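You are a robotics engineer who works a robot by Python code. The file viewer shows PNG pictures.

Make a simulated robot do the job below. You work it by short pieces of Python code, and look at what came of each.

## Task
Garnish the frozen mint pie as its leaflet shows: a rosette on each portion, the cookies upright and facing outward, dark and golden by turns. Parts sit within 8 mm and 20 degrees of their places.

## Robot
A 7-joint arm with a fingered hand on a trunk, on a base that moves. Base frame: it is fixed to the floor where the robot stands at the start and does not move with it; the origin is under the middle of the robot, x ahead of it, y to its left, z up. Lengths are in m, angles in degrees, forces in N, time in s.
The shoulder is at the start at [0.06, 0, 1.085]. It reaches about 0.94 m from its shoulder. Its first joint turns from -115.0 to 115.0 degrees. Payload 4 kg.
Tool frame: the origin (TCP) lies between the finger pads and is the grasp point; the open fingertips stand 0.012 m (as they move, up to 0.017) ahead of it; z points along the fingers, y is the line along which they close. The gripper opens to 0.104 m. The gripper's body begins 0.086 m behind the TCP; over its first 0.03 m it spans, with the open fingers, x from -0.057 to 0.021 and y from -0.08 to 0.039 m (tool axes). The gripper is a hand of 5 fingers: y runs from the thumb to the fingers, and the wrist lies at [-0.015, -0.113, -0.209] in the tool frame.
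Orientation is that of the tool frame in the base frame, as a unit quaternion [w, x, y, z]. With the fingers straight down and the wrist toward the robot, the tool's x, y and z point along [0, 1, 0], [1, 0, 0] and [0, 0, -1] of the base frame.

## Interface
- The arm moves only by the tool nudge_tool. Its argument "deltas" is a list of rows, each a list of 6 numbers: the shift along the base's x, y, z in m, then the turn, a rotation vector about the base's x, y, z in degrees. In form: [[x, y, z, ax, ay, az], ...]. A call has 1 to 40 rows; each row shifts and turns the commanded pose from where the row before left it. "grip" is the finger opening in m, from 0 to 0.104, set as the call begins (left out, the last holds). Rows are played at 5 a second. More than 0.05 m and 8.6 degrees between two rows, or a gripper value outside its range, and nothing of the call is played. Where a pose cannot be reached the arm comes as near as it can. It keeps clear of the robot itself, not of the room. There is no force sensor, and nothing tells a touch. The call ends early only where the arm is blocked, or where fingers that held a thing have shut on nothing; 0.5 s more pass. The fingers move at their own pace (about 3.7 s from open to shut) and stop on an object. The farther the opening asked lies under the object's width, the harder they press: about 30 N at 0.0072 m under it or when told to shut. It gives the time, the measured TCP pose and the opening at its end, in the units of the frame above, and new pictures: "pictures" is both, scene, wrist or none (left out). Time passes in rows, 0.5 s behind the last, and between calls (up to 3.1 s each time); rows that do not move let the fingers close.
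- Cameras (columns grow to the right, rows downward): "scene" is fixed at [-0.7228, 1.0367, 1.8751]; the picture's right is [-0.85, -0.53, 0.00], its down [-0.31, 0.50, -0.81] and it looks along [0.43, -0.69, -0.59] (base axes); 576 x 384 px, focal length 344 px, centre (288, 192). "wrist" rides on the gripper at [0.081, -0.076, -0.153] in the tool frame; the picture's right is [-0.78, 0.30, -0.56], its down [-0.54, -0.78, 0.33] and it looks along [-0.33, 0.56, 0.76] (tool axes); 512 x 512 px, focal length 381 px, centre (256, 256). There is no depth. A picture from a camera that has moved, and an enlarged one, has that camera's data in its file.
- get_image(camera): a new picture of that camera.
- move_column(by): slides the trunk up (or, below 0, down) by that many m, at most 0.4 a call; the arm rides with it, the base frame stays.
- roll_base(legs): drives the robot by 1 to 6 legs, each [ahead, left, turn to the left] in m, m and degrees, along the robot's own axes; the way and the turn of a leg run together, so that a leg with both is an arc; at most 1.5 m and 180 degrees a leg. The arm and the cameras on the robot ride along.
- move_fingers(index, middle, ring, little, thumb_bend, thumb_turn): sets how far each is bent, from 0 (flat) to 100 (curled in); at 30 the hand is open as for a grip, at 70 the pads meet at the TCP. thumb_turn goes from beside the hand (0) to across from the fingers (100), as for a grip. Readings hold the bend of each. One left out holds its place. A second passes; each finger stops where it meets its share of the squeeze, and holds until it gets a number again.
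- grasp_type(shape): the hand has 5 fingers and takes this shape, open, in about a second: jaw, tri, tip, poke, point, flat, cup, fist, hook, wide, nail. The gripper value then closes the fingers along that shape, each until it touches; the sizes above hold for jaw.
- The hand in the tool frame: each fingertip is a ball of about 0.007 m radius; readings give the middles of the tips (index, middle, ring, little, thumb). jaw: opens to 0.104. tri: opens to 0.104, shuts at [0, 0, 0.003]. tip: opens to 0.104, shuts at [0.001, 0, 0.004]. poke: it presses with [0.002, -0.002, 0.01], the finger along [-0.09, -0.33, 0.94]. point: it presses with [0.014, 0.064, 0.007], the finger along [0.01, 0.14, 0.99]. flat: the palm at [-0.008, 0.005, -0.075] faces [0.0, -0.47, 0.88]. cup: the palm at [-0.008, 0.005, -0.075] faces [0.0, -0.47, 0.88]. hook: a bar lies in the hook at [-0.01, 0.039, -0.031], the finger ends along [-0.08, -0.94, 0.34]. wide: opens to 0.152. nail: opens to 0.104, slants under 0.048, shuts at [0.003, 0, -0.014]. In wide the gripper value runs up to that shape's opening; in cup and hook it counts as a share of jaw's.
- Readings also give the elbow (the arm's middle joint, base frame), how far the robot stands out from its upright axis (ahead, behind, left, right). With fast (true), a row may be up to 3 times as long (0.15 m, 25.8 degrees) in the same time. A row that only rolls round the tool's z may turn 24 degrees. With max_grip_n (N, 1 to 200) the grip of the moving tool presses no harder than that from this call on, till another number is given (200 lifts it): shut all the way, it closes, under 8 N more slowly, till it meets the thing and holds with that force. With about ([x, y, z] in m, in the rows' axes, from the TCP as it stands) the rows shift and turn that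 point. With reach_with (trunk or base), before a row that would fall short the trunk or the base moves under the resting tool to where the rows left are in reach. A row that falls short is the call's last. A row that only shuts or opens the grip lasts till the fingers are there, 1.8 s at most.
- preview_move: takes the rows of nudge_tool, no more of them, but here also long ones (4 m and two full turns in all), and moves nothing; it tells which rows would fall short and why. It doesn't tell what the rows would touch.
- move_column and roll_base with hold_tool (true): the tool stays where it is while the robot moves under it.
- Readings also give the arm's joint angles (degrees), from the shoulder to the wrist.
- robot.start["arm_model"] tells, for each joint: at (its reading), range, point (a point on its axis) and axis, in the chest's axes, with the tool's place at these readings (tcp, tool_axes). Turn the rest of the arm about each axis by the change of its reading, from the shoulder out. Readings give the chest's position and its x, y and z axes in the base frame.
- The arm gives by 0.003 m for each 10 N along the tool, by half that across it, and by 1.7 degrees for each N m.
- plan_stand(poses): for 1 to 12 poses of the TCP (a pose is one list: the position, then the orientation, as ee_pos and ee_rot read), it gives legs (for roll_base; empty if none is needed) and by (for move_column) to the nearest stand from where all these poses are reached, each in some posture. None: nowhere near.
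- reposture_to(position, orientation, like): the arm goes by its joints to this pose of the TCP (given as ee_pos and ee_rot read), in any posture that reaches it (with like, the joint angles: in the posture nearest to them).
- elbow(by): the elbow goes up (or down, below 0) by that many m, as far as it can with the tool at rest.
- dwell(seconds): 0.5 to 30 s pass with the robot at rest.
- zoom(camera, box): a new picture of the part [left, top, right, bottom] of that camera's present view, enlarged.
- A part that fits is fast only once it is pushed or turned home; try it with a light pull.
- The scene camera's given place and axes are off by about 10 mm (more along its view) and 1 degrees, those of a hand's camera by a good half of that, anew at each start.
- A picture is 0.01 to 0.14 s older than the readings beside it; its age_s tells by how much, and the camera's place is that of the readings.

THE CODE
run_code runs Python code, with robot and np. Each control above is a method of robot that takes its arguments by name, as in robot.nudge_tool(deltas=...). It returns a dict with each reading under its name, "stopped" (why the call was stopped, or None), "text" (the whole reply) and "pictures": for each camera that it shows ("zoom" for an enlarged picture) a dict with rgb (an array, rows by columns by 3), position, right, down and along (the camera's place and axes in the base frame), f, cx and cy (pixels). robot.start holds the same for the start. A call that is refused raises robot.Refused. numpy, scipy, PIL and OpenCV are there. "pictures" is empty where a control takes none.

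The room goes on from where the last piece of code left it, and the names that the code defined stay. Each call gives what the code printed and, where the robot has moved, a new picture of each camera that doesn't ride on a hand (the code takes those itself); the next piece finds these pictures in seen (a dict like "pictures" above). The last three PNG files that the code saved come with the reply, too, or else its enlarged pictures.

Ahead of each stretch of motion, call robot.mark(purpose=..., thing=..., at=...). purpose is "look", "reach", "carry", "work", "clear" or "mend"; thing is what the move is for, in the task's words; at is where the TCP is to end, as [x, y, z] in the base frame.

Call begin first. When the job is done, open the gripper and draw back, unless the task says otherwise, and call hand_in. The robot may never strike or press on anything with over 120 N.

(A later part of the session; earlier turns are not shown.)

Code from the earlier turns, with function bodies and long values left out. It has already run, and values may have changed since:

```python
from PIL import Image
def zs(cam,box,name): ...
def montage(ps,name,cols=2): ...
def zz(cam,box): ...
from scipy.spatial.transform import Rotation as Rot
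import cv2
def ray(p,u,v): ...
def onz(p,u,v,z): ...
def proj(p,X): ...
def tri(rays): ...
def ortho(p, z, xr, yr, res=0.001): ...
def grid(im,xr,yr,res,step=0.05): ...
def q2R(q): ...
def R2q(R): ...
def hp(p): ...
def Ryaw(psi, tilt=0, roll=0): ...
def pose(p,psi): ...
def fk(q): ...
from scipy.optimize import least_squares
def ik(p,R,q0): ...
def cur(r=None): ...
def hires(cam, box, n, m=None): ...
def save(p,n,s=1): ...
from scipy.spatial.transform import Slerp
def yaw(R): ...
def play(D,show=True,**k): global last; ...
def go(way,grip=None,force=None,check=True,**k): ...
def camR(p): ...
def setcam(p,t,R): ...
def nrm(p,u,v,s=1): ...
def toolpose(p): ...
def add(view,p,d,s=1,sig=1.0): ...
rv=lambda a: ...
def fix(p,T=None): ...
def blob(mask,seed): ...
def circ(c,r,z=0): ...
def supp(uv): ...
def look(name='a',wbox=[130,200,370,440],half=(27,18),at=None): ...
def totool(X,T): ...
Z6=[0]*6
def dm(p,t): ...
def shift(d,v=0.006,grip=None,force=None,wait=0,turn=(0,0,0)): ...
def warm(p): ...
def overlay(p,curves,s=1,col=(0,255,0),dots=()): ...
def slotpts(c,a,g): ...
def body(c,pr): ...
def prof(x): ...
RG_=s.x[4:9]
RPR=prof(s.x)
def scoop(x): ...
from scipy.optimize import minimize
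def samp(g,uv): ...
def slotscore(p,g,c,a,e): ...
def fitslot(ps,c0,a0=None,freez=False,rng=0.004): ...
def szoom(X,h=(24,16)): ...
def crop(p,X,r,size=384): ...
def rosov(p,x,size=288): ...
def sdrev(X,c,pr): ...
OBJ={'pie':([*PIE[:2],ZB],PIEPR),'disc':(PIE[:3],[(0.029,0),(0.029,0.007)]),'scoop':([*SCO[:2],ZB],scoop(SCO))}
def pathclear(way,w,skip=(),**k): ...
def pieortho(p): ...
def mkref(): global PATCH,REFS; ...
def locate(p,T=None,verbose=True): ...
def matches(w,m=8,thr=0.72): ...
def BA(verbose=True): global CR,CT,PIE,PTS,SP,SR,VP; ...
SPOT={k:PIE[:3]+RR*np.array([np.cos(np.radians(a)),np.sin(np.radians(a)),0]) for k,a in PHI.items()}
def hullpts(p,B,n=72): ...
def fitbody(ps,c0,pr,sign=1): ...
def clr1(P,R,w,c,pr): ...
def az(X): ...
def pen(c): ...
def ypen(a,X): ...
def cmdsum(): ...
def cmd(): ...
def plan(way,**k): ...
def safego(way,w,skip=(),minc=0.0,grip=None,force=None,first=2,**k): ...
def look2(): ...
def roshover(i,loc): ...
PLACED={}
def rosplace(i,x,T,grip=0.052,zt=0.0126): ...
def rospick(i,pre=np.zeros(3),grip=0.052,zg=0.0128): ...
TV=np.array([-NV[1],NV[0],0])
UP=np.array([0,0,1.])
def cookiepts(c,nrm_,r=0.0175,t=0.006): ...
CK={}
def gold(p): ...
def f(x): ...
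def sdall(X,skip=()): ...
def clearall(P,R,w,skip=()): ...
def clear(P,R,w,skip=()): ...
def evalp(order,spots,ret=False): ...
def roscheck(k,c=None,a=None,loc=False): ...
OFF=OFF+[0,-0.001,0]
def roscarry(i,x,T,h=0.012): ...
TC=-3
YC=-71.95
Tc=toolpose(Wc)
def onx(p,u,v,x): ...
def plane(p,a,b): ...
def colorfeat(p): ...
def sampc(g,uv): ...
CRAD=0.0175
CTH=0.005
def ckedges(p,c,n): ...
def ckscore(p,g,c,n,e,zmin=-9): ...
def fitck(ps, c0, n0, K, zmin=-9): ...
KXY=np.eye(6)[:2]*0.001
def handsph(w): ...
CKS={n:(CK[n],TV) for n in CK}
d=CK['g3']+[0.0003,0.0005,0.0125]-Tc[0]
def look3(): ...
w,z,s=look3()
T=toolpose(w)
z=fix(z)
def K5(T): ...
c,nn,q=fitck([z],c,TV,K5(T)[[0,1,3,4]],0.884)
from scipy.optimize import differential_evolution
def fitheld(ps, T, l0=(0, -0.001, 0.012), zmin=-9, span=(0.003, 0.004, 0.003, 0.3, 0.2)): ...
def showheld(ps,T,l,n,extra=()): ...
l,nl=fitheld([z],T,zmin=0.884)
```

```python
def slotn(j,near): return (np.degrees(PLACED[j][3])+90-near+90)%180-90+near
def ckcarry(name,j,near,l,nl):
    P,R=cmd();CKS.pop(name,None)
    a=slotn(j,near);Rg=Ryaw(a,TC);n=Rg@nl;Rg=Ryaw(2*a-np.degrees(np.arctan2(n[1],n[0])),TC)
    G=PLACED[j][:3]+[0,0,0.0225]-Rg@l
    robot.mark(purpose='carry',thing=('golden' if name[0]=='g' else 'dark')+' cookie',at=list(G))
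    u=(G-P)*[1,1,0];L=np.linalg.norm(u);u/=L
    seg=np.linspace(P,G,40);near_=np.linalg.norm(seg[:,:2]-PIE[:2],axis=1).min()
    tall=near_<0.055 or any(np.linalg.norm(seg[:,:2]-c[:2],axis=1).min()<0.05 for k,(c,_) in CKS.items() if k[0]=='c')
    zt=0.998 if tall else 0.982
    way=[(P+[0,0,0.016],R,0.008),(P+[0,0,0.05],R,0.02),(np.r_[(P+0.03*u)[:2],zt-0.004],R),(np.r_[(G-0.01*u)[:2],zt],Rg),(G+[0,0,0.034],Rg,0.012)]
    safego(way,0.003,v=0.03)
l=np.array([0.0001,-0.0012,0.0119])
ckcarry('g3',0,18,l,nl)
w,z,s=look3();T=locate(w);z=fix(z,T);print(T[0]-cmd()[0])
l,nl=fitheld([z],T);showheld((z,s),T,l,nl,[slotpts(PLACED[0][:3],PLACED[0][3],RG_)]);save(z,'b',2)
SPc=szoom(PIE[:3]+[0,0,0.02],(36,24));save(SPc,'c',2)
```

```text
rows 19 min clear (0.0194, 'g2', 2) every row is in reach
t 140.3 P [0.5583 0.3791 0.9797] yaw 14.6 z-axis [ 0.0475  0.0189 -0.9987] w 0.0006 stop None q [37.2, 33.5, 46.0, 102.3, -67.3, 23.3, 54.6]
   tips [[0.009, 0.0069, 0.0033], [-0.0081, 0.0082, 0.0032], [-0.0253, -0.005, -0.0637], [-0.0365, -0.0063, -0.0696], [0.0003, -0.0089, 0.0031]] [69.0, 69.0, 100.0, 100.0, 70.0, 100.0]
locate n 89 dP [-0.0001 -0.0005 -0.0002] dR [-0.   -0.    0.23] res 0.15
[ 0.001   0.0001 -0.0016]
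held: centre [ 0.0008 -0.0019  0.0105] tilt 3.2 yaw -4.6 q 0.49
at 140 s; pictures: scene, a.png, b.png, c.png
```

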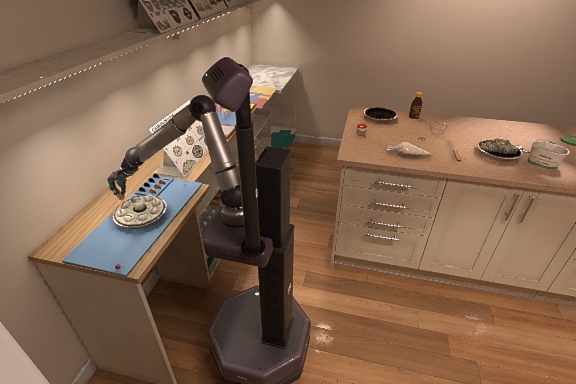

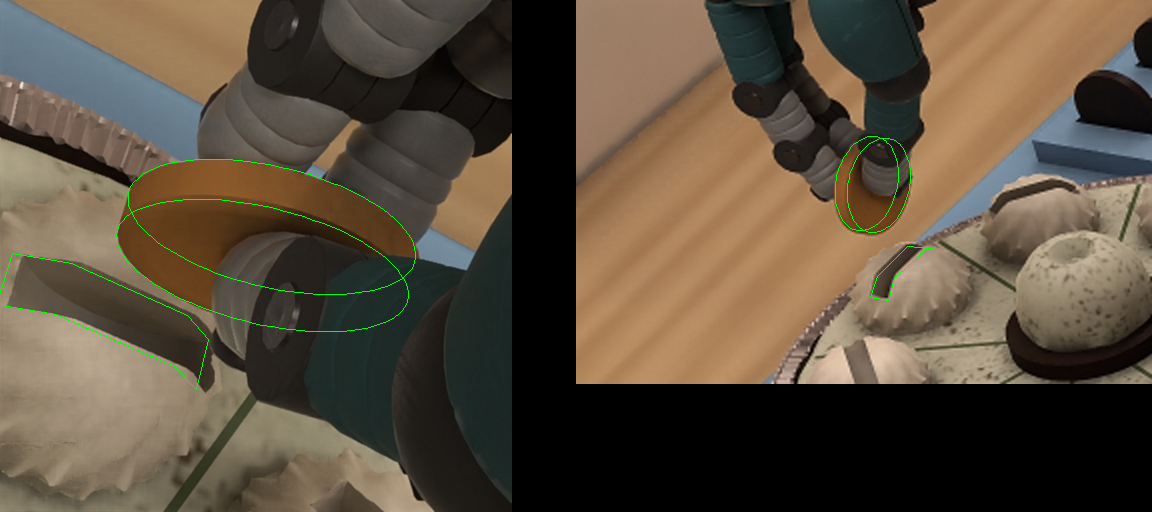

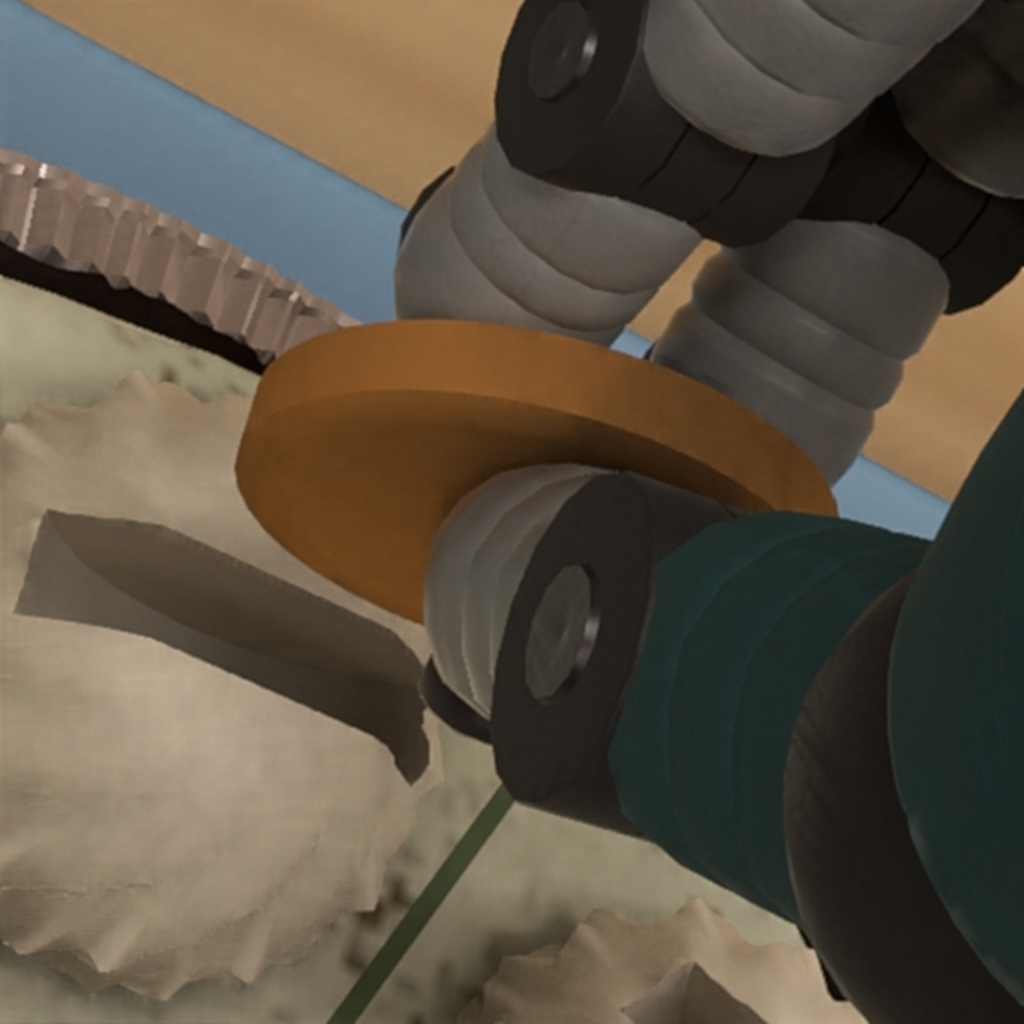

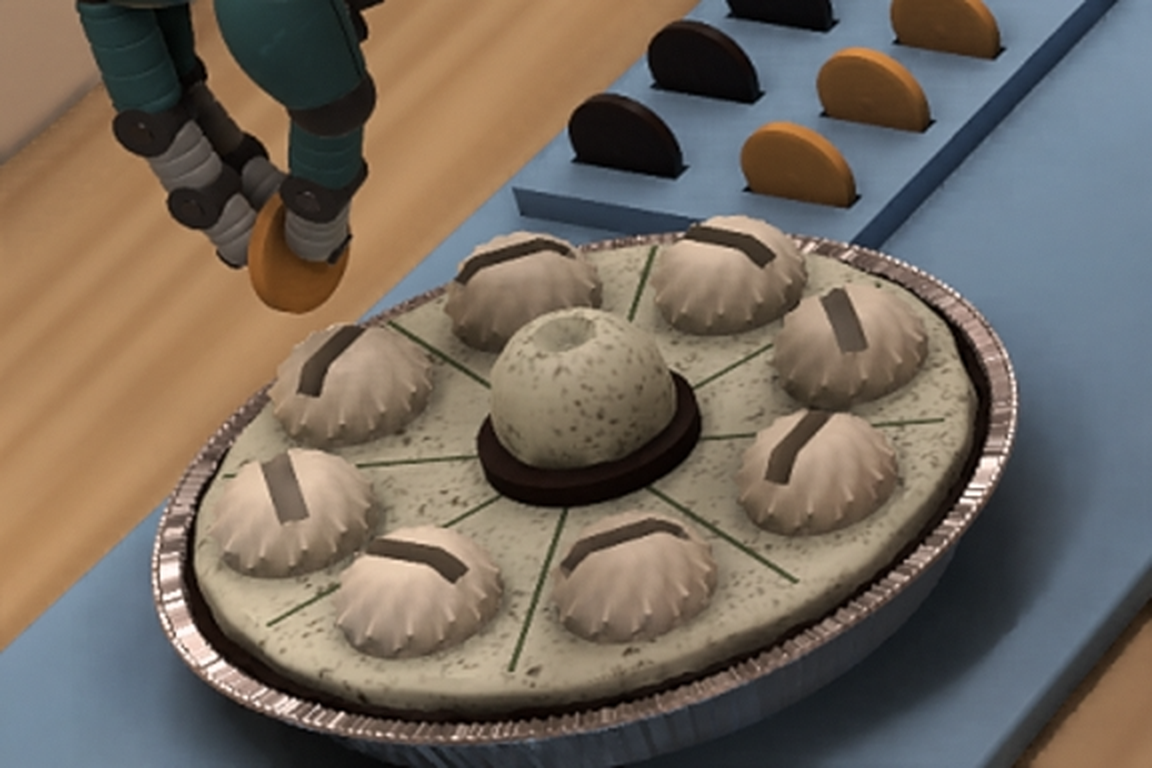

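```python
PD=np.zeros(3)
def pieframe(p,d=None):
    d=PD if d is None else d;Q=rv([0,0,-d[2]]);return setcam(p,PIE[:3]+Q@(SP-PIE[:3]-[d[0],d[1],0]),Q@SR)
def trackpie():
    global PD
    p=szoom(PIE[:3]+[0,0,0.01],(36,24));m=matches(pieframe(p),thr=0.7);X=np.array([PATCH[k][2] for k in m]);U=np.array(list(m.values()))
    s=least_squares(lambda d:(proj(pieframe(p,d),X)-U).ravel(),PD,x_scale=0.001,loss='cauchy',f_scale=0.4);PD=s.x;print('pie moved',PD[:2],np.degrees(PD[2]).round(2),len(m));return pieframe(p)
sp=trackpie()
for j in range(8):
    x,q=fitslot([pieframe(szoom(PLACED[j][:3]))],PLACED[j][:3],PLACED[j][3],rng=0.0);print(j,(x-PLACED[j])[:2],np.degrees(x[3]-PLACED[j][3]).round(1),round(q,2),'off',(x[:3]-SPOT[j])[:2])
s=pieframe(s)
for ps,fz in (([z],False),([s],False),([z,s],True)):
    x,q=fitslot(ps,PLACED[0][:3],PLACED[0][3],freez=fz,rng=0.002);print(x[:3],np.degrees(x[3]),q)
l2,nl2=fitheld([z,s],T)
for a,b in ((l,nl),(l2,nl2)): print(T[0]+T[1]@a,T[1]@b,np.degrees(np.arctan2(*(T[1]@b)[1::-1])))
```

```text
pie moved [0.0002 0.0009] -0.2 107
0 [ 0.0018 -0.0012] 2.1 0.42 off [ 0.002 -0.001]
1 [ 0.0005 -0.0006] -1.2 0.26 off [0.0021 0.0005]
2 [ 0.0006 -0.0006] -1.7 0.41 off [ 0.0015 -0.001 ]
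3 [ 0.0011 -0.0003] 2.4 0.43 off [0.0019 0.0006]
4 [ 0.0012 -0.0006] 1.0 0.37 off [ 0.0013 -0.0001]
5 [ 0.0007 -0.0001] 0.6 0.34 off [ 0.0026 -0.0013]
6 [ 0.0006 -0.0006] -2.6 0.45 off [ 0.002  -0.0009]
7 [ 0.0013 -0.0003] 1.5 0.49 off [0.0027 0.0002]
[0.5571 0.3765 0.9124] 109.59510045177717 0.4253501892089844
[0.5579 0.3765 0.9124] 111.6537816514703 0.42101916670799255
[0.5565 0.3768 0.9135] 109.69477054561287 0.4176996946334839
held: centre [ 0.0003 -0.0015  0.0115] tilt 3.9 yaw -4.0 q 0.48
[0.5561 0.3783 0.9686] [ 0.9424  0.3343 -0.0044] 19.53232800557885
[0.5566 0.3779 0.9677] [ 0.9459  0.3242 -0.0157] 18.920500277323182
at 140 s; pictures: 475_zoom.png, 476_zoom.png, 477_zoom.png
```

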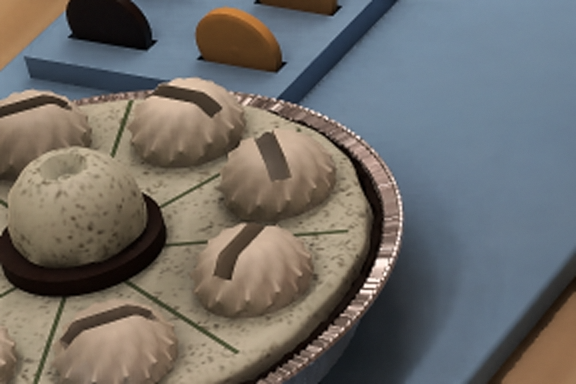

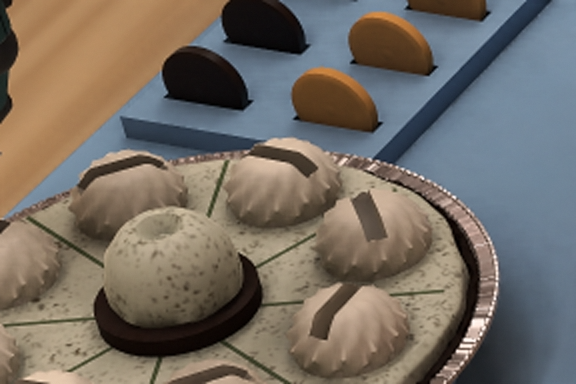

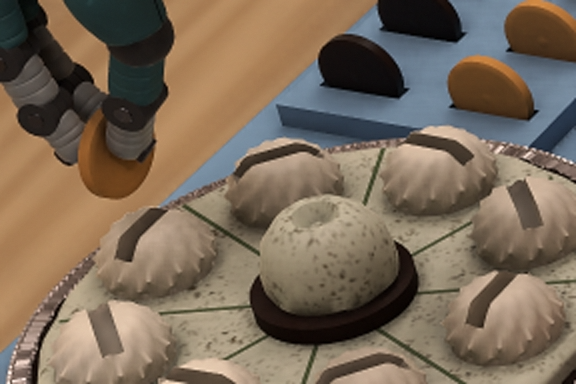

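```python
RG_[2]+=0.0007;RG_[4]+=0.0007
for j in range(8):
    x_,q=fitslot([pieframe(szoom(PLACED[j][:3]))],PLACED[j][:3],PLACED[j][3],rng=0.0);PLACED[j][:2]=x_[:2];OBJ['P%d'%j]=(PLACED[j][:3],RPR)
l,nl=l2,nl2
shift([-0.0001,-0.0011,-0.019],v=0.006)
def ckcheck(j,l,usescene=True,slot=True):
    w,z,s=look3();T=locate(w);z=fix(z,T);s=pieframe(s);x=PLACED[j].copy()
    if slot:
        z2=fix(hires('wrist',[160,290,280,410],1),T)
        x,q=fitslot([z2],x[:3],x[3],rng=0.002);print('slot moved',(x-PLACED[j])[:2],np.degrees(x[3]-PLACED[j][3]).round(1),round(q,2))
    l,nl=fitheld([z,s] if usescene else [z],T,l,span=(0.002,0.002,0.0015 if usescene else 0.0005,0.2,0.2))
    c=T[0]+T[1]@l;n=T[1]@nl;sn=np.array([-np.sin(x[3]),np.cos(x[3]),0]);sn*=np.sign(sn@n);su=np.cross(UP,sn)
    d=x[:3]+[0,0,0.0228]-c;turn=-np.degrees(np.arctan2(n@su,n@sn))
    print('to seat: across %.4f along %.4f down %.4f turn %.1f lean %.1f'%(d@sn,d@su,d[2],turn,np.degrees(n[2])),'T-cmd',T[0]-cmd()[0])
    montage([overlay(p,list(cookiepts(c,n,CRAD,CTH))+[slotpts(x[:3],x[3],RG_)]) for p in (z,crop(s,c-[0,0,0.01],0.045,512))],'a')
    return dict(T=T,l=l,nl=nl,c=c,n=n,x=x,d=d,turn=turn,sn=sn,su=su,z=z,s=s)
K=ckcheck(0,l,slot=False)
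```

```text
t 141.8 P [0.5574 0.378  0.9604] yaw 14.6 z-axis [ 0.0518  0.0181 -0.9985] w 0.0006 stop None q [34.3, 34.4, 41.7, 103.1, -71.6, 20.6, 59.4]
   tips [[0.009, 0.0069, 0.0033], [-0.0081, 0.0082, 0.0032], [-0.0253, -0.005, -0.0637], [-0.0365, -0.0063, -0.0696], [0.0003, -0.0089, 0.0031]] [69.0, 69.0, 100.0, 100.0, 70.0, 100.0]
locate n 91 dP [ 0.0001 -0.0008 -0.0006] dR [-0.01  0.    0.21] res 0.13
held: centre [ 0.0007 -0.0018  0.0107] tilt 3.4 yaw -4.1 q 0.45
to seat: across 0.0005 along 0.0001 down -0.0143 turn 0.6 lean -0.3 T-cmd [ 0.0013 -0.0004 -0.0016]
at 142 s; pictures: scene, a.png
```

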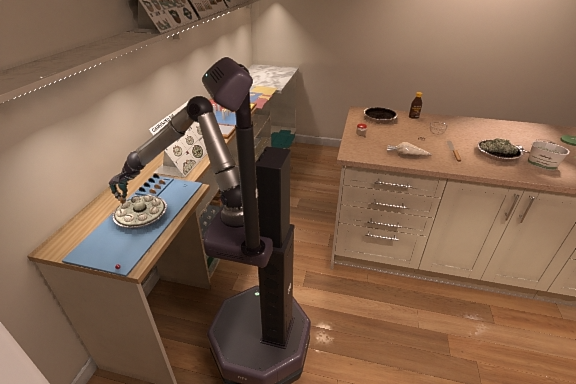

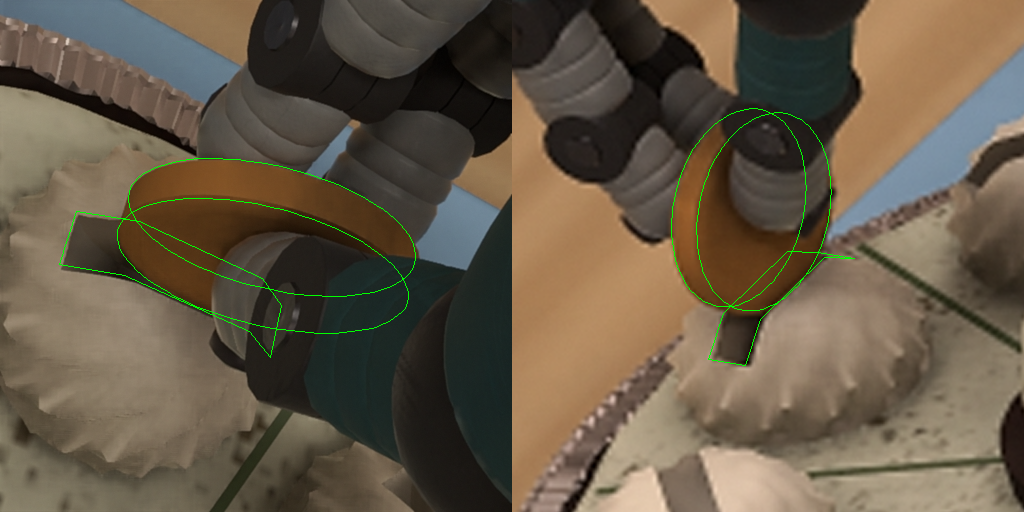

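```python
shift(np.r_[K['d'][:2],-0.0125],v=0.005)
K=ckcheck(0,K['l'],slot=False)
assert abs(K['d'][2])<0.004 and abs(K['d']@K['sn'])<0.002
robot.mark(purpose='clear',thing='golden cookie',at=list(cmd()[0]+[0,0,0.03]))
play([Z6],grip=0.016)
Image.open('a.png').save('b.png')
K=ckcheck(0,K['l']+[0,0,0.002],slot=False)
```

```text
t 142.9 P [0.5574 0.3773 0.9479] yaw 14.6 z-axis [ 0.0518  0.0181 -0.9985] w 0.0006 stop None q [32.2, 35.1, 38.8, 103.5, -74.8, 18.9, 63.0]
   tips [[0.009, 0.0069, 0.0033], [-0.0081, 0.0082, 0.0032], [-0.0253, -0.005, -0.0637], [-0.0365, -0.0063, -0.0696], [0.0003, -0.0089, 0.0031]] [69.0, 69.0, 100.0, 100.0, 70.0, 100.0]
locate n 89 dP [-0.0002 -0.0006  0.0002] dR [0.   0.01 0.24] res 0.14
held: centre [ 0.0008 -0.0017  0.0106] tilt 2.8 yaw -4.6 q 0.35
to seat: across 0.0002 along 0.0000 down -0.0022 turn 0.1 lean 0.3 T-cmd [ 0.0011 -0.0006 -0.0014]
t 144.5 P [0.5575 0.3773 0.9475] yaw 14.6 z-axis [ 0.0518  0.0181 -0.9985] w 0.0136 stop None q [32.1, 35.1, 38.7, 103.5, -75.0, 18.8, 63.2]
   tips [[0.0094, 0.0157, 0.0055], [-0.0091, 0.015, 0.004], [-0.0251, -0.0068, -0.0563], [-0.0358, -0.007, -0.0635], [-0.0003, -0.0161, 0.0031]] [63.0, 63.0, 95.0, 97.0, 65.0, 100.0]
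locate n 81 dP [-0.0002 -0.0006  0.0002] dR [0.01 0.01 0.23] res 0.12
held: centre [ 0.0007 -0.0015  0.0106] tilt 1.7 yaw -5.6 q 0.38
to seat: across -0.0000 along 0.0002 down -0.0018 turn -0.9 lean 1.5 T-cmd [ 0.0011 -0.0006 -0.0018]
at 145 s; pictures: scene, b.png, a.png
```

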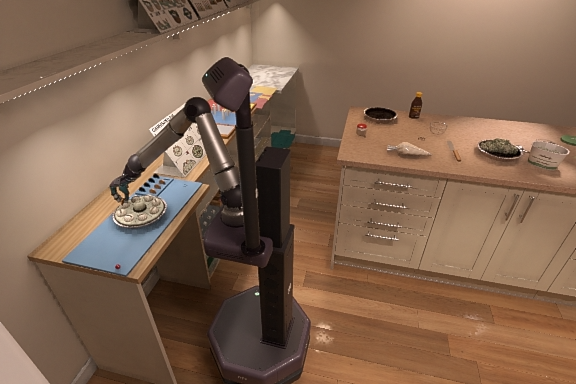

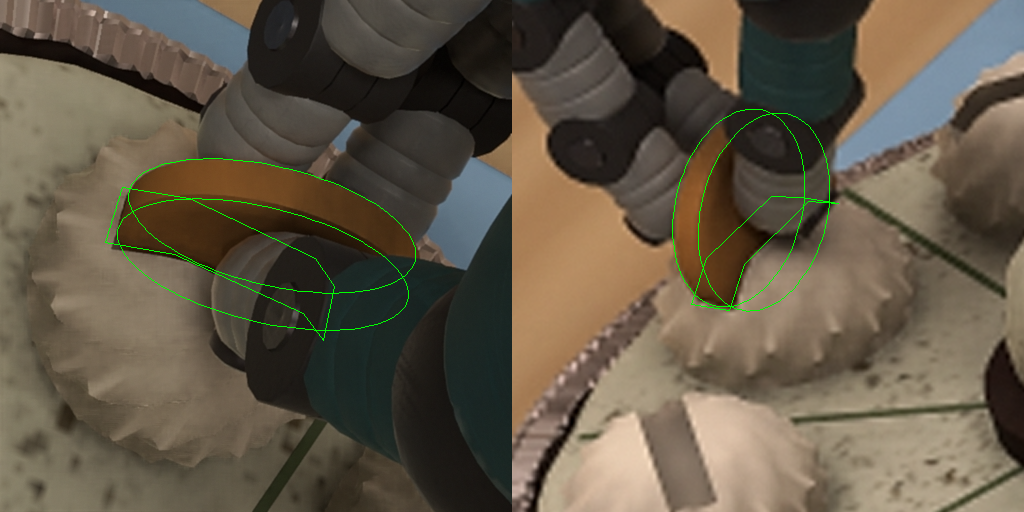

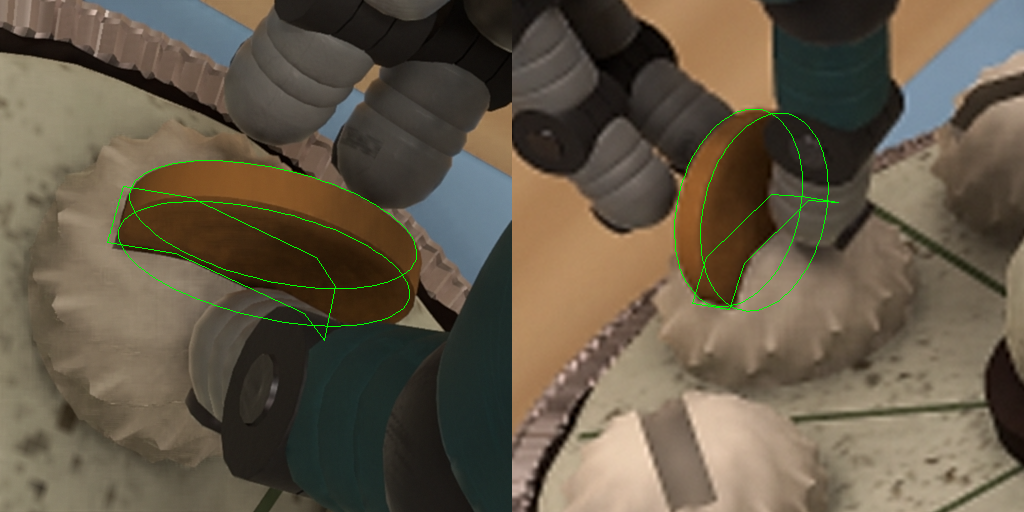

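```python
HS=0.0246
CKS['c0']=(K['c'],K['n'])
def ckpick(name,off=(0.0015,-0.0003,0)):
    P,R=cmd();G=CK[name]+[0,0,0.013]-off;Rg=Ryaw(YC-1.5,TC)
    robot.mark(purpose='reach',thing=('golden' if name[0]=='g' else 'dark')+' cookie',at=list(G))
    u=(G-P)*[1,1,0];u/=np.linalg.norm(u)
    seg=np.linspace(P,G,40);dd=np.linalg.norm(seg[:,:2]-PIE[:2],axis=1);ex=seg[np.where(dd<0.125)[0][-1]]
    fr=np.linalg.norm((ex-P)[:2])/np.linalg.norm((G-P)[:2]);Rm=Slerp([0,1],Rot.from_matrix([R,Rg]))(min(1,fr)).as_matrix()
    way=[(P+[0,0,0.01],R,0.01),(P+[0,0,0.032],R,0.018),(np.r_[ex[:2],0.984],Rm),(np.r_[(G-0.008*u)[:2],0.955],Rg),(G+[0,0,0.03],Rg,0.018),(G+[0,0,0.006],Rg,0.01),(G,Rg,0.005)]
    safego(way,0.016,grip=0.016,first=1)
    w,z,s=look3();T=toolpose(w);z=fix(z)
    c,nn,q=fitck([z],CK[name],TV,KXY,0.884);l=totool(c,T);print('before pinch',l,round(q,2),T[0]-cmd()[0])
    montage([overlay(p,cookiepts(c,nn,CRAD,CTH)) for p in (z,s)],'a')
    assert abs(l[0])<0.0025 and abs(l[1]+0.001)<0.002 and q>0.25
    return ckpinch(l)
def ckpinch(l):
    play([Z6],grip=0.0,max_grip_n=5)
    w,z,s=look3();T=toolpose(w);z=fix(z)
    l,nl=fitheld([z],T,l-[0,0,0.0005],zmin=0.884,span=(0.002,0.003,0.0005,0.25,0.2));showheld((z,s),T,l,nl);Image.open('a.png').save('b.png');return l,nl
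def ckcarry(name,j,near,l,nl,h=0.025):
    P,R=cmd();CKS.pop(name,None)
    a=slotn(j,near);Rg=Ryaw(a,TC);n=Rg@nl;Rg=Ryaw(2*a-np.degrees(np.arctan2(n[1],n[0])),TC)
    G=PLACED[j][:3]+[0,0,HS]-Rg@l
    robot.mark(purpose='carry',thing=('golden' if name[0]=='g' else 'dark')+' cookie',at=list(G))
    u=(G-P)*[1,1,0];L=np.linalg.norm(u);u/=L
    seg=np.linspace(P,G,40);near_=np.linalg.norm(seg[:,:2]-PIE[:2],axis=1).min()
    tall=near_<0.055 or any(np.linalg.norm(seg[:,:2]-c[:2],axis=1).min()<0.05 for k,(c,_) in CKS.items() if k[0]=='c')
    zt=1.002 if tall else 0.984
    way=[(P+[0,0,0.016],R,0.008),(P+[0,0,0.05],R,0.02),(np.r_[(P+0.03*u)[:2],zt-0.004],R),(np.r_[(G-0.008*u)[:2],zt],Rg),(G+[0,0,h],Rg,0.011)]
    safego(way,0.003,v=0.03)
def ckcheck(j,l,usescene=True,slot=True,nl=None):
    w,z,s=look3();T=locate(w);z=fix(z,T);s=pieframe(s);x=PLACED[j].copy()
    if slot:
        z2=fix(hires('wrist',[160,290,280,410],1),T)
        x,q=fitslot([z2],x[:3],x[3],rng=0.002);print('slot moved',(x-PLACED[j])[:2],np.degrees(x[3]-PLACED[j][3]).round(1),round(q,2))
    l,nl=fitheld([z,s] if usescene else [z],T,l,span=(0.002,0.002,0.0015 if usescene else 0.0005,0.2,0.2))
    c=T[0]+T[1]@l;n=T[1]@nl;sn=np.array([-np.sin(x[3]),np.cos(x[3]),0]);sn*=np.sign(sn@n);su=np.cross(UP,sn)
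    d=x[:3]+[0,0,HS]-c;turn=-np.degrees(np.arctan2(n@su,n@sn))
    print('to seat: across %.4f along %.4f down %.4f turn %.1f lean %.1f'%(d@sn,d@su,d[2],turn,np.degrees(n[2])),'T-cmd',T[0]-cmd()[0])
    montage([overlay(p,list(cookiepts(c,n,CRAD,CTH))+[slotpts(x[:3],x[3],RG_)]) for p in (z,crop(s,c-[0,0,0.01],0.045,512))],'a')
    return dict(T=T,l=l,nl=nl,c=c,n=n,x=x,d=d,turn=turn,sn=sn,su=su,z=z,s=s,j=j)
l,nl=ckpick('g2')
ckcarry('g2',4,18,l,nl)
K=ckcheck(4,l)
```

```text
rows 20 min clear (0.0037, 'g2', 18) every row is in reach
t 149.1 P [0.5993 0.1363 0.903 ] yaw -73.4 z-axis [ 0.0151 -0.0483 -0.9987] w 0.0136 stop None q [25.7, 47.1, 17.9, 83.9, -64.4, 60.2, 116.0]
   tips [[0.0094, 0.0157, 0.0055], [-0.0091, 0.015, 0.004], [-0.0251, -0.0068, -0.0563], [-0.0366, -0.0078, -0.0618], [-0.0003, -0.0161, 0.0031]] [63.0, 63.0, 95.0, 96.0, 65.0, 100.0]
before pinch [ 0.0005 -0.0001  0.0127] 0.49 [ 0.0018  0.0006 -0.0003]
t 150.1 P [0.5995 0.1363 0.9029] yaw -73.4 z-axis [ 0.0151 -0.0483 -0.9987] w 0.002 stop None q [25.7, 47.1, 17.9, 83.8, -64.4, 60.2, 116.0]
   tips [[0.0094, 0.0067, 0.0036], [-0.0092, 0.0095, 0.0038], [-0.0251, -0.007, -0.0574], [-0.0359, -0.0086, -0.064], [0.0002, -0.0088, 0.0035]] [69.0, 69.0, 97.0, 98.0, 69.0, 100.0]
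held: centre [ 0.0012 -0.001   0.0117] tilt 2.4 yaw -5.1 q 0.37
rows 19 min clear (0.0204, 'g1', 2) every row is in reach
t 154.5 P [0.4179 0.3316 0.9732] yaw 13.2 z-axis [ 0.0512  0.013  -0.9986] w 0.0 stop None q [37.4, 8.8, 36.3, 129.9, -65.0, 6.2, 63.7]
   tips [[0.0086, 0.0068, 0.0047], [-0.0088, 0.0085, 0.0041], [-0.0251, -0.0053, -0.0638], [-0.0356, -0.006, -0.069], [-0.0004, -0.0093, 0.0033]] [69.0, 69.0, 100.0, 100.0, 70.0, 100.0]
locate n 102 dP [ 0.0007 -0.0008  0.0002] dR [-0.01 -0.01  0.3 ] res 0.1
slot moved [-0.0003 -0.0002] -0.9 0.43
held: centre [ 0.0003 -0.0011  0.013 ] tilt 2.8 yaw -5.7 q 0.50
to seat: across -0.0025 along 0.0025 down -0.0227 turn -1.7 lean 0.3 T-cmd [ 0.0026 -0.001  -0.001 ]
at 155 s; pictures: scene, b.png, a.png
```

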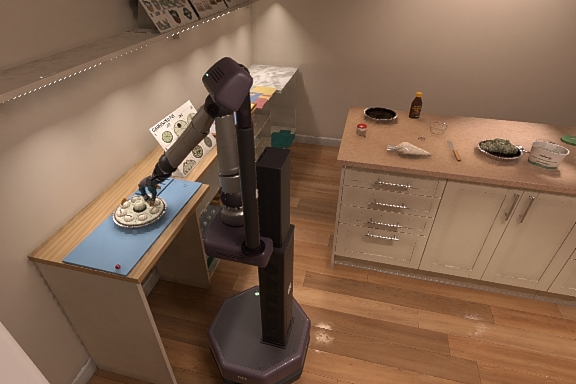

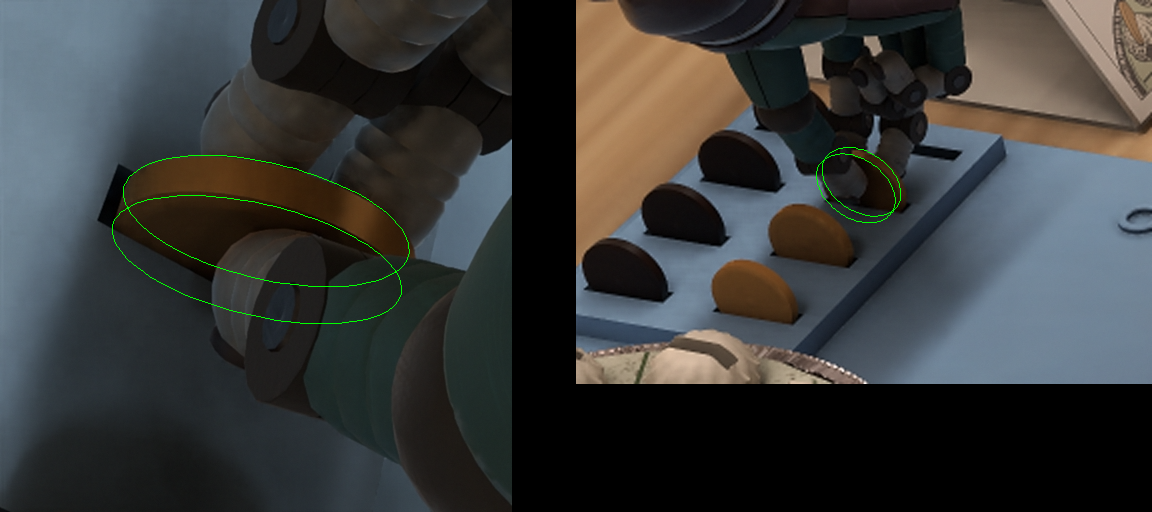

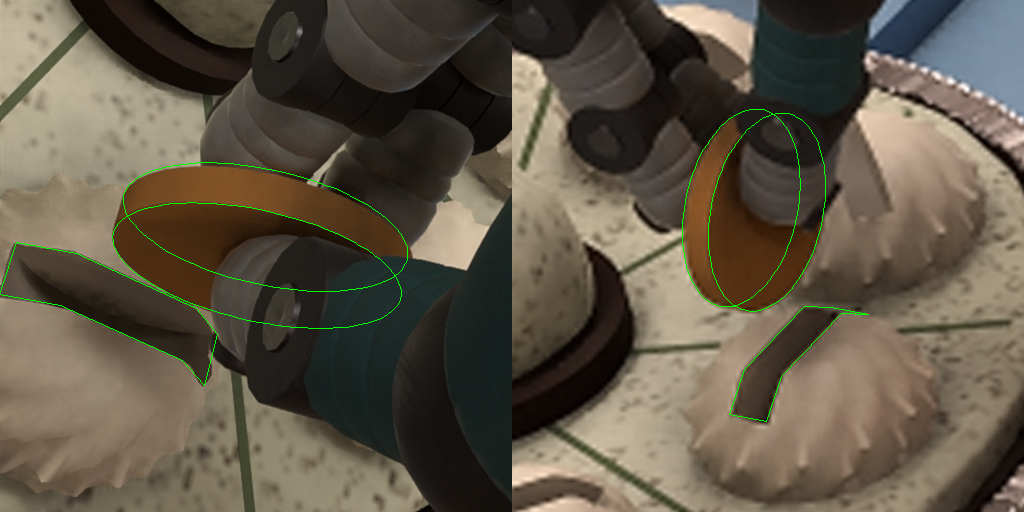

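```python
def ckinsert(K,thing,usescene=True):
    j=K['j'];PLACED[j]=K['x'];assert abs(K['turn'])<6 and np.linalg.norm(K['d'][:2])<0.006
    lean=np.degrees(K['n'][2]);tn=K['su']*(lean if abs(lean)>1.5 else 0)+UP*(K['turn'] if abs(K['turn'])>0.7 else 0)
    arm=K['c']-K['T'][0];d=K['d']+[0,0,0.0145]-(rv(np.radians(tn))@arm-arm)
    shift(d,v=0.005,turn=tn)
    K=ckcheck(j,K['l'],usescene,slot=False)
    assert abs(K['d']@K['sn'])<0.0012 and abs(K['turn'])<2.5,'align'
    return ckseat(K,thing,usescene)
def ckseat(K,thing,usescene=True):
    j=K['j'];d=K['d'];dz=d[2]+0.001
    play([[d[0],d[1],-0.001,0,0,0]]+[[0,0,dz*k,0,0,0] for k in (0.25,0.35,0.25,0.15)])
    K=ckcheck(j,K['l'],usescene,slot=False)
    assert abs(K['d'][2])<0.0025 and abs(K['d']@K['sn'])<0.002,'seat'
    robot.mark(purpose='clear',thing=thing,at=list(cmd()[0]+[0,0,0.03]))
    play([Z6],grip=0.016)
    K=ckcheck(j,K['l'],usescene,slot=False);CKS['c%d'%j]=(K['c'],K['n']);Image.open('a.png').save('c.png');return K
K=ckinsert(K,'golden cookie')
```

```text
t 155.6 P [0.4149 0.3338 0.9644] yaw 11.7 z-axis [ 0.0516  0.0096 -0.9986] w 0.0 stop None q [28.1, 9.0, 27.5, 130.9, -80.9, 6.3, 81.8]
   tips [[0.0086, 0.0068, 0.0047], [-0.0088, 0.0085, 0.0041], [-0.0251, -0.0053, -0.0638], [-0.0356, -0.006, -0.069], [-0.0004, -0.0093, 0.0033]] [68.0, 69.0, 100.0, 100.0, 69.0, 100.0]
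locate n 102 dP [ 0.0003 -0.0019  0.0002] dR [ 0.   -0.01  0.23] res 0.1
held: centre [ 0.0004 -0.0012  0.013 ] tilt 3.6 yaw -4.5 q 0.45
to seat: across 0.0009 along -0.0001 down -0.0145 turn 0.9 lean -0.6 T-cmd [ 0.0019 -0.0013 -0.001 ]
t 157.0 P [0.4161 0.3347 0.9501] yaw 11.7 z-axis [ 0.0516  0.0096 -0.9986] w 0.0 stop None q [28.4, 11.8, 28.3, 131.4, -105.4, 7.7, 105.8]
   tips [[0.0086, 0.0068, 0.0047], [-0.0088, 0.0085, 0.0041], [-0.0251, -0.0053, -0.0638], [-0.0356, -0.006, -0.069], [-0.0004, -0.0093, 0.0033]] [68.0, 69.0, 100.0, 100.0, 69.0, 100.0]
locate n 93 dP [ 0.0003 -0.0014  0.0012] dR [ 0.   -0.02  0.24] res 0.12
held: centre [ 0.0013 -0.002   0.0111] tilt 1.4 yaw -5.8 q 0.36
to seat: across 0.0007 along -0.0015 down -0.0028 turn -0.3 lean 1.5 T-cmd [ 0.0019 -0.0007 -0.0002]
Traceback (most recent call last):
  File "code66", line 18, in <module>
    K=ckinsert(K,'golden cookie')
  File "code66", line 9, in ckinsert
    return ckseat(K,thing,usescene)
  File "code66", line 14, in ckseat
    assert abs(K['d'][2])<0.0025 and abs(K['d']@K['sn'])<0.002,'seat'
           ^^^^^^^^^^^^^^^^^^^^^^^^^^^^^^^^^^^^^^^^^^^^^^^^^^^
AssertionError: seat
at 157 s; pictures: scene, a.png
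```

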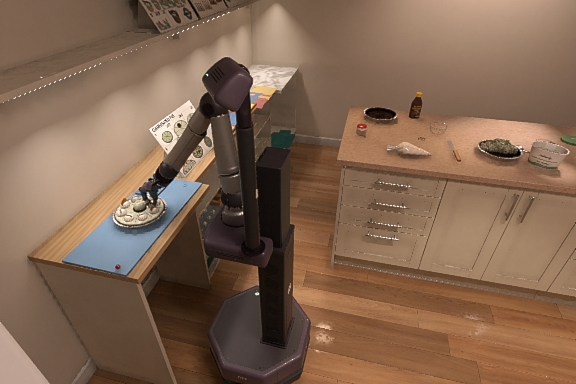

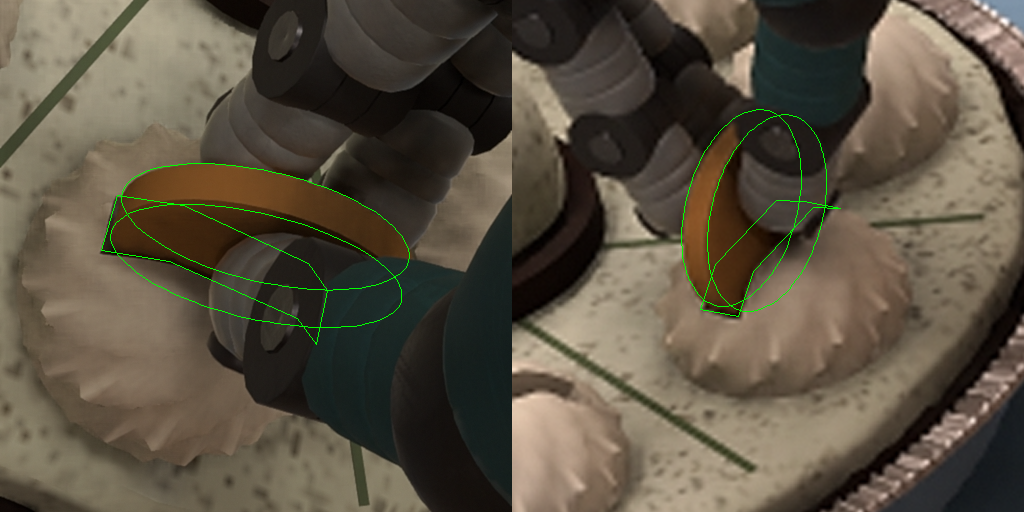

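```python
def ckrelease(K,thing):
    j=K['j'];robot.mark(purpose='clear',thing=thing,at=list(cmd()[0]+[0,0,0.03]))
    play([Z6],grip=0.016)
    K=ckcheck(j,K['l']+[0,0,0.0005],True,slot=False);CKS['c%d'%j]=(K['c'],K['n']);Image.open('a.png').save('c.png')
    assert np.linalg.norm(K['d'])<0.0035;return K
def ckseat(K,thing,usescene=True):
    j=K['j'];d=K['d'];dz=d[2]+0.001
    play([[d[0],d[1],-0.001,0,0,0]]+[[0,0,dz*k,0,0,0] for k in (0.25,0.35,0.25,0.15)])
    K=ckcheck(j,K['l'],False,slot=False)
    assert abs(K['d'][2])<0.003 and abs(K['d']@K['sn'])<0.002,'seat'
    return ckrelease(K,thing)
K['l']=np.array([0.0004,-0.0012,0.0125]);K=ckrelease(K,'golden cookie')
OFF=OFF+[0.0015,-0.0004,-0.0005]
l,nl=ckpick('g1',off=(0.0003,0.0006,0.0002))
ckcarry('g1',2,-72,l,nl)
K=ckcheck(2,l)
```

```text
t 158.3 P [0.416  0.3346 0.95  ] yaw 11.7 z-axis [ 0.0516  0.0096 -0.9986] w 0.0181 stop None q [28.4, 11.8, 28.3, 131.4, -105.4, 7.7, 105.8]
   tips [[0.0091, 0.016, 0.004], [-0.0079, 0.0168, 0.0039], [-0.0244, -0.007, -0.0563], [-0.0366, -0.0076, -0.0618], [-0.0004, -0.0168, 0.0033]] [64.0, 63.0, 95.0, 96.0, 63.0, 100.0]
locate n 93 dP [ 0.0002 -0.0013  0.0012] dR [ 0.01 -0.01  0.25] res 0.13
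held: centre [ 0.0006 -0.0012  0.0134] tilt 1.4 yaw -5.9 q 0.41
to seat: across -0.0001 along -0.0007 down -0.0004 turn -0.5 lean 1.5 T-cmd [ 0.0018 -0.0008 -0.0002]
rows 20 min clear (0.0045, 'g0', 19) every row is in reach
t 162.7 P [0.5848 0.1763 0.9033] yaw -73.7 z-axis [ 0.0153 -0.0503 -0.9986] w 0.0181 stop None q [18.0, 45.5, 12.8, 85.7, -59.5, 60.4, 118.1]
   tips [[0.0091, 0.016, 0.004], [-0.0079, 0.0168, 0.0039], [-0.0251, -0.0068, -0.0549], [-0.0366, -0.0076, -0.0618], [-0.0004, -0.0168, 0.0033]] [64.0, 63.0, 95.0, 96.0, 63.0, 100.0]
before pinch [ 0.0009 -0.0008  0.0124] 0.5 [-0.0001  0.001  -0.0004]
t 164.4 P [0.5848 0.1762 0.9033] yaw -73.7 z-axis [ 0.0153 -0.0503 -0.9986] w 0.0014 stop None q [18.0, 45.5, 12.8, 85.7, -59.5, 60.4, 118.1]
   tips [[0.008, 0.0075, 0.0038], [-0.0086, 0.0062, 0.0035], [-0.0247, -0.0066, -0.0609], [-0.035, -0.0079, -0.0659], [-0.0004, -0.011, 0.0028]] [70.0, 70.0, 99.0, 100.0, 68.0, 100.0]
held: centre [ 0.0013 -0.0019  0.0124] tilt -0.9 yaw -0.2 q 0.36
rows 18 min clear (0.0204, 'g0', 2) every row is in reach
t 168.9 P [0.4627 0.4241 0.9755] yaw -71.0 z-axis [ 0.0152 -0.0542 -0.9984] w 0.0011 stop None q [-6.2, 37.1, 23.4, 88.2, -49.8, 83.6, 133.9]
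   tips [[0.0087, 0.0075, 0.0039], [-0.0086, 0.0062, 0.0035], [-0.0253, -0.0051, -0.0635], [-0.0358, -0.0057, -0.0699], [-0.0004, -0.011, 0.0028]] [70.0, 70.0, 100.0, 100.0, 68.0, 100.0]
locate n 89 dP [-0.0008 -0.0014 -0.001 ] dR [-0.    0.01  0.12] res 0.12
slot moved [0.0004 0.0005] 0.8 0.4
held: centre [ 0.0007 -0.002   0.0129] tilt -0.0 yaw 2.2 q 0.49
to seat: across -0.0002 along 0.0023 down -0.0248 turn 3.0 lean 3.3 T-cmd [-0.0011 -0.0004  0.0004]
at 169 s; pictures: scene, c.png, b.png, a.png
```

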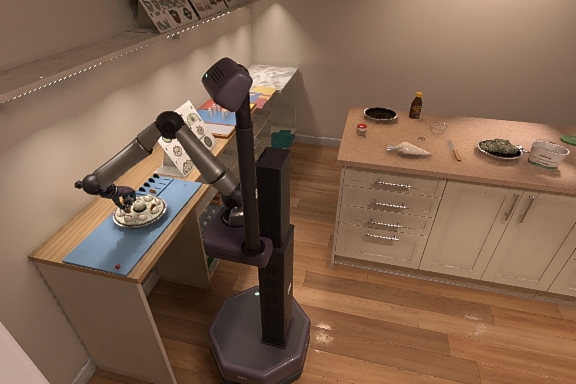

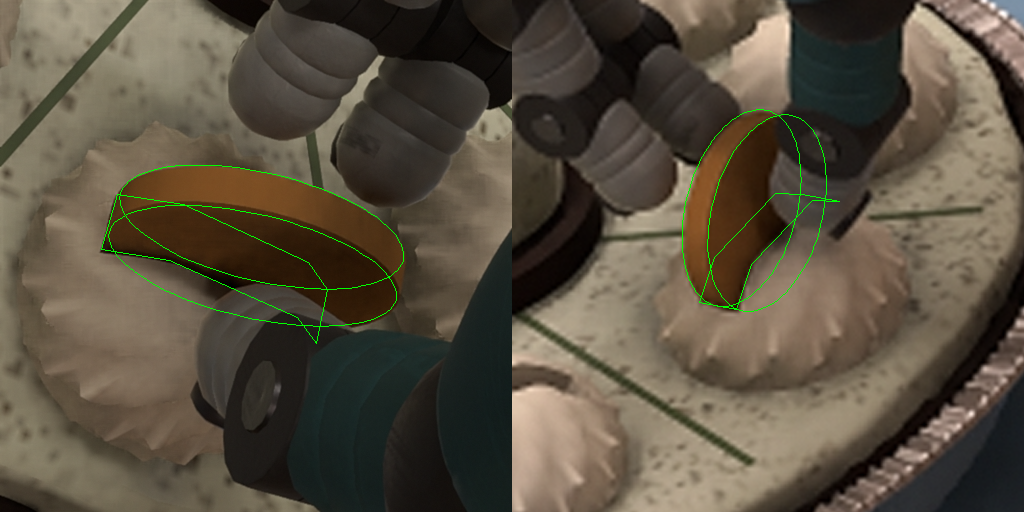

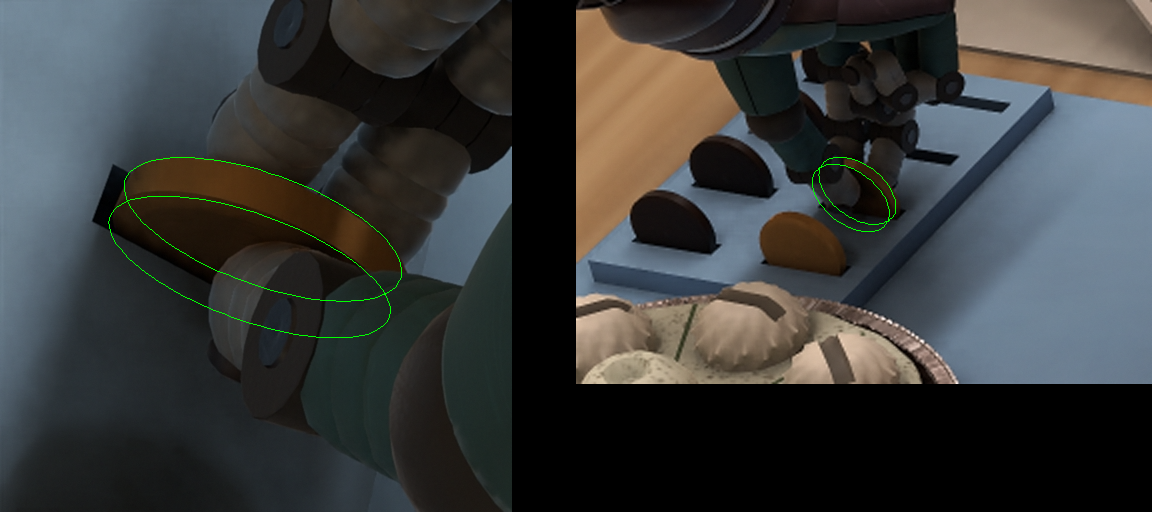

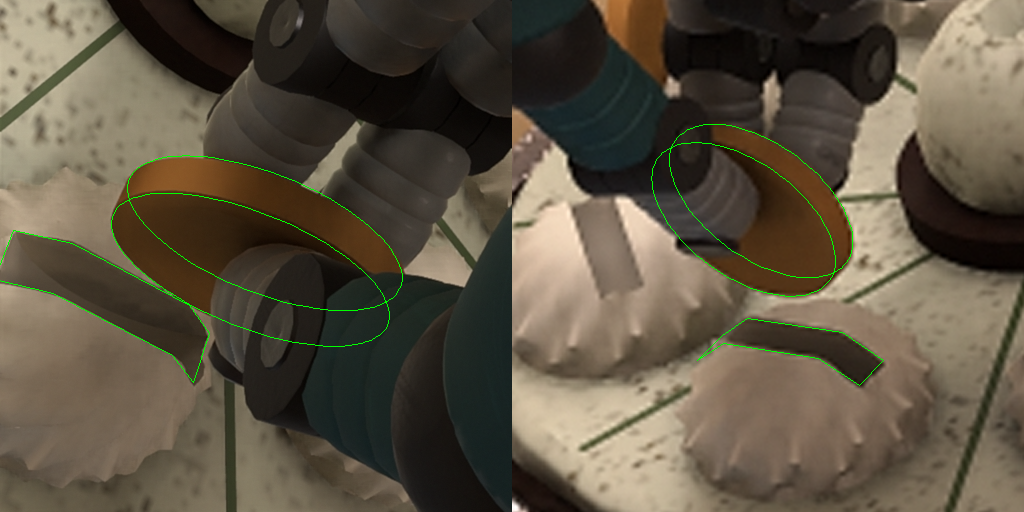

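```python
K=ckinsert(K,'golden cookie')
l,nl=ckpick('g0',off=(0,0.0008,0))
ckcarry('g0',6,-72,l,nl)
K=ckcheck(6,l)
```

```text
t 170.1 P [0.4663 0.4246 0.9645] yaw -68.0 z-axis [ 0.  0. -1.] w 0.0011 stop None q [-4.0, 36.6, 24.1, 90.1, -49.5, 78.6, 131.4]
   tips [[0.0087, 0.0075, 0.0039], [-0.0086, 0.0062, 0.0035], [-0.0253, -0.0051, -0.0635], [-0.0358, -0.0057, -0.0699], [-0.0004, -0.011, 0.0028]] [70.0, 70.0, 100.0, 100.0, 68.0, 100.0]
locate n 85 dP [-0.0017 -0.0023 -0.0003] dR [-0.    0.    0.27] res 0.12
held: centre [ 0.0006 -0.0019  0.0132] tilt 0.2 yaw 2.4 q 0.45
to seat: across -0.0010 along 0.0001 down -0.0134 turn 0.3 lean -0.2 T-cmd [-0.0008 -0.0012 -0.0004]
t 171.5 P [0.4662 0.4238 0.95  ] yaw -67.7 z-axis [-0.0023  0.0016 -1.    ] w 0.0011 stop None q [-4.5, 37.8, 23.6, 90.7, -50.0, 77.3, 132.7]
   tips [[0.0087, 0.0075, 0.0039], [-0.0086, 0.0062, 0.0035], [-0.0253, -0.0051, -0.0635], [-0.0358, -0.0057, -0.0699], [-0.0004, -0.011, 0.0028]] [70.0, 70.0, 100.0, 100.0, 68.0, 100.0]
locate n 75 dP [-0.0023 -0.0012  0.0002] dR [-0.03  0.    0.28] res 0.13
held: centre [ 0.0006 -0.0012  0.0138] tilt -0.9 yaw 0.3 q 0.37
to seat: across -0.0005 along 0.0005 down 0.0003 turn -1.8 lean 0.8 T-cmd [-0.0013 -0.0012 -0.0001]
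t 172.9 P [0.4663 0.4239 0.9501] yaw -67.9 z-axis [ 0.0016  0.0023 -1.    ] w 0.0148 stop None q [-4.5, 37.8, 23.6, 90.7, -50.0, 77.3, 132.7]
   tips [[0.0098, 0.0156, 0.0039], [-0.0075, 0.0147, 0.004], [-0.0255, -0.007, -0.055], [-0.037, -0.0067, -0.0635], [0.0002, -0.0157, 0.0029]] [63.0, 63.0, 95.0, 97.0, 64.0, 100.0]
locate n 79 dP [-0.0023 -0.0012  0.0001] dR [-0.02  0.    0.25] res 0.14
held: centre [ 0.0011 -0.0021  0.0147] tilt -0.0 yaw 1.0 q 0.34
to seat: across 0.0003 along -0.0001 down 0.0011 turn -1.1 lean -0.1 T-cmd [-0.0012 -0.0012 -0.0001]
rows 15 min clear (0.0046, 'g0', 12) every row is in reach
t 176.3 P [0.5726 0.2153 0.9025] yaw -73.7 z-axis [ 0.0173 -0.05   -0.9986] w 0.0148 stop None q [13.8, 44.8, 13.1, 87.1, -58.6, 62.6, 121.8]
   tips [[0.0098, 0.0156, 0.0039], [-0.0075, 0.0147, 0.004], [-0.0255, -0.007, -0.055], [-0.0357, -0.0083, -0.0621], [0.0002, -0.0157, 0.0029]] [63.0, 63.0, 95.0, 96.0, 64.0, 100.0]
before pinch [ 0.0006 -0.0024  0.0118] 0.45 [ 0.0001  0.0003 -0.0011]
t 177.8 P [0.5726 0.2152 0.9026] yaw -73.7 z-axis [ 0.0173 -0.05   -0.9986] w 0.0003 stop None q [13.8, 44.8, 13.1, 87.1, -58.6, 62.5, 121.8]
   tips [[0.0093, 0.0074, 0.0046], [-0.0086, 0.0077, 0.0042], [-0.026, -0.0065, -0.0594], [-0.0358, -0.0083, -0.0681], [0.0003, -0.0088, 0.0028]] [68.0, 69.0, 98.0, 100.0, 70.0, 100.0]
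held: centre [ 0.0004 -0.0016  0.0119] tilt 5.0 yaw -1.1 q 0.34
rows 10 min clear (0.0254, 'rack', 2) every row is in reach
t 180.4 P [0.5094 0.2819 0.9737] yaw -73.1 z-axis [ 0.0128 -0.0587 -0.9982] w 0.0019 stop None q [8.7, 33.0, 18.8, 94.6, -53.5, 72.3, 124.2]
   tips [[0.0093, 0.0074, 0.0046], [-0.0081, 0.0081, 0.0043], [-0.0252, -0.0055, -0.064], [-0.0367, -0.0061, -0.0701], [-0.0009, -0.0085, 0.0029]] [70.0, 69.0, 100.0, 100.0, 69.0, 100.0]
locate n 79 dP [-0.0013 -0.001  -0.0003] dR [ 0.   -0.01  0.32] res 0.14
slot moved [0.0003 0.0002] -0.9 0.47
held: centre [ 0.0004 -0.0013  0.012 ] tilt 4.8 yaw -2.9 q 0.53
to seat: across -0.0026 along 0.0020 down -0.0238 turn -3.0 lean -1.4 T-cmd [-0.0009 -0.0024 -0.0011]
at 180 s; pictures: scene, c.png, b.png, a.png
```

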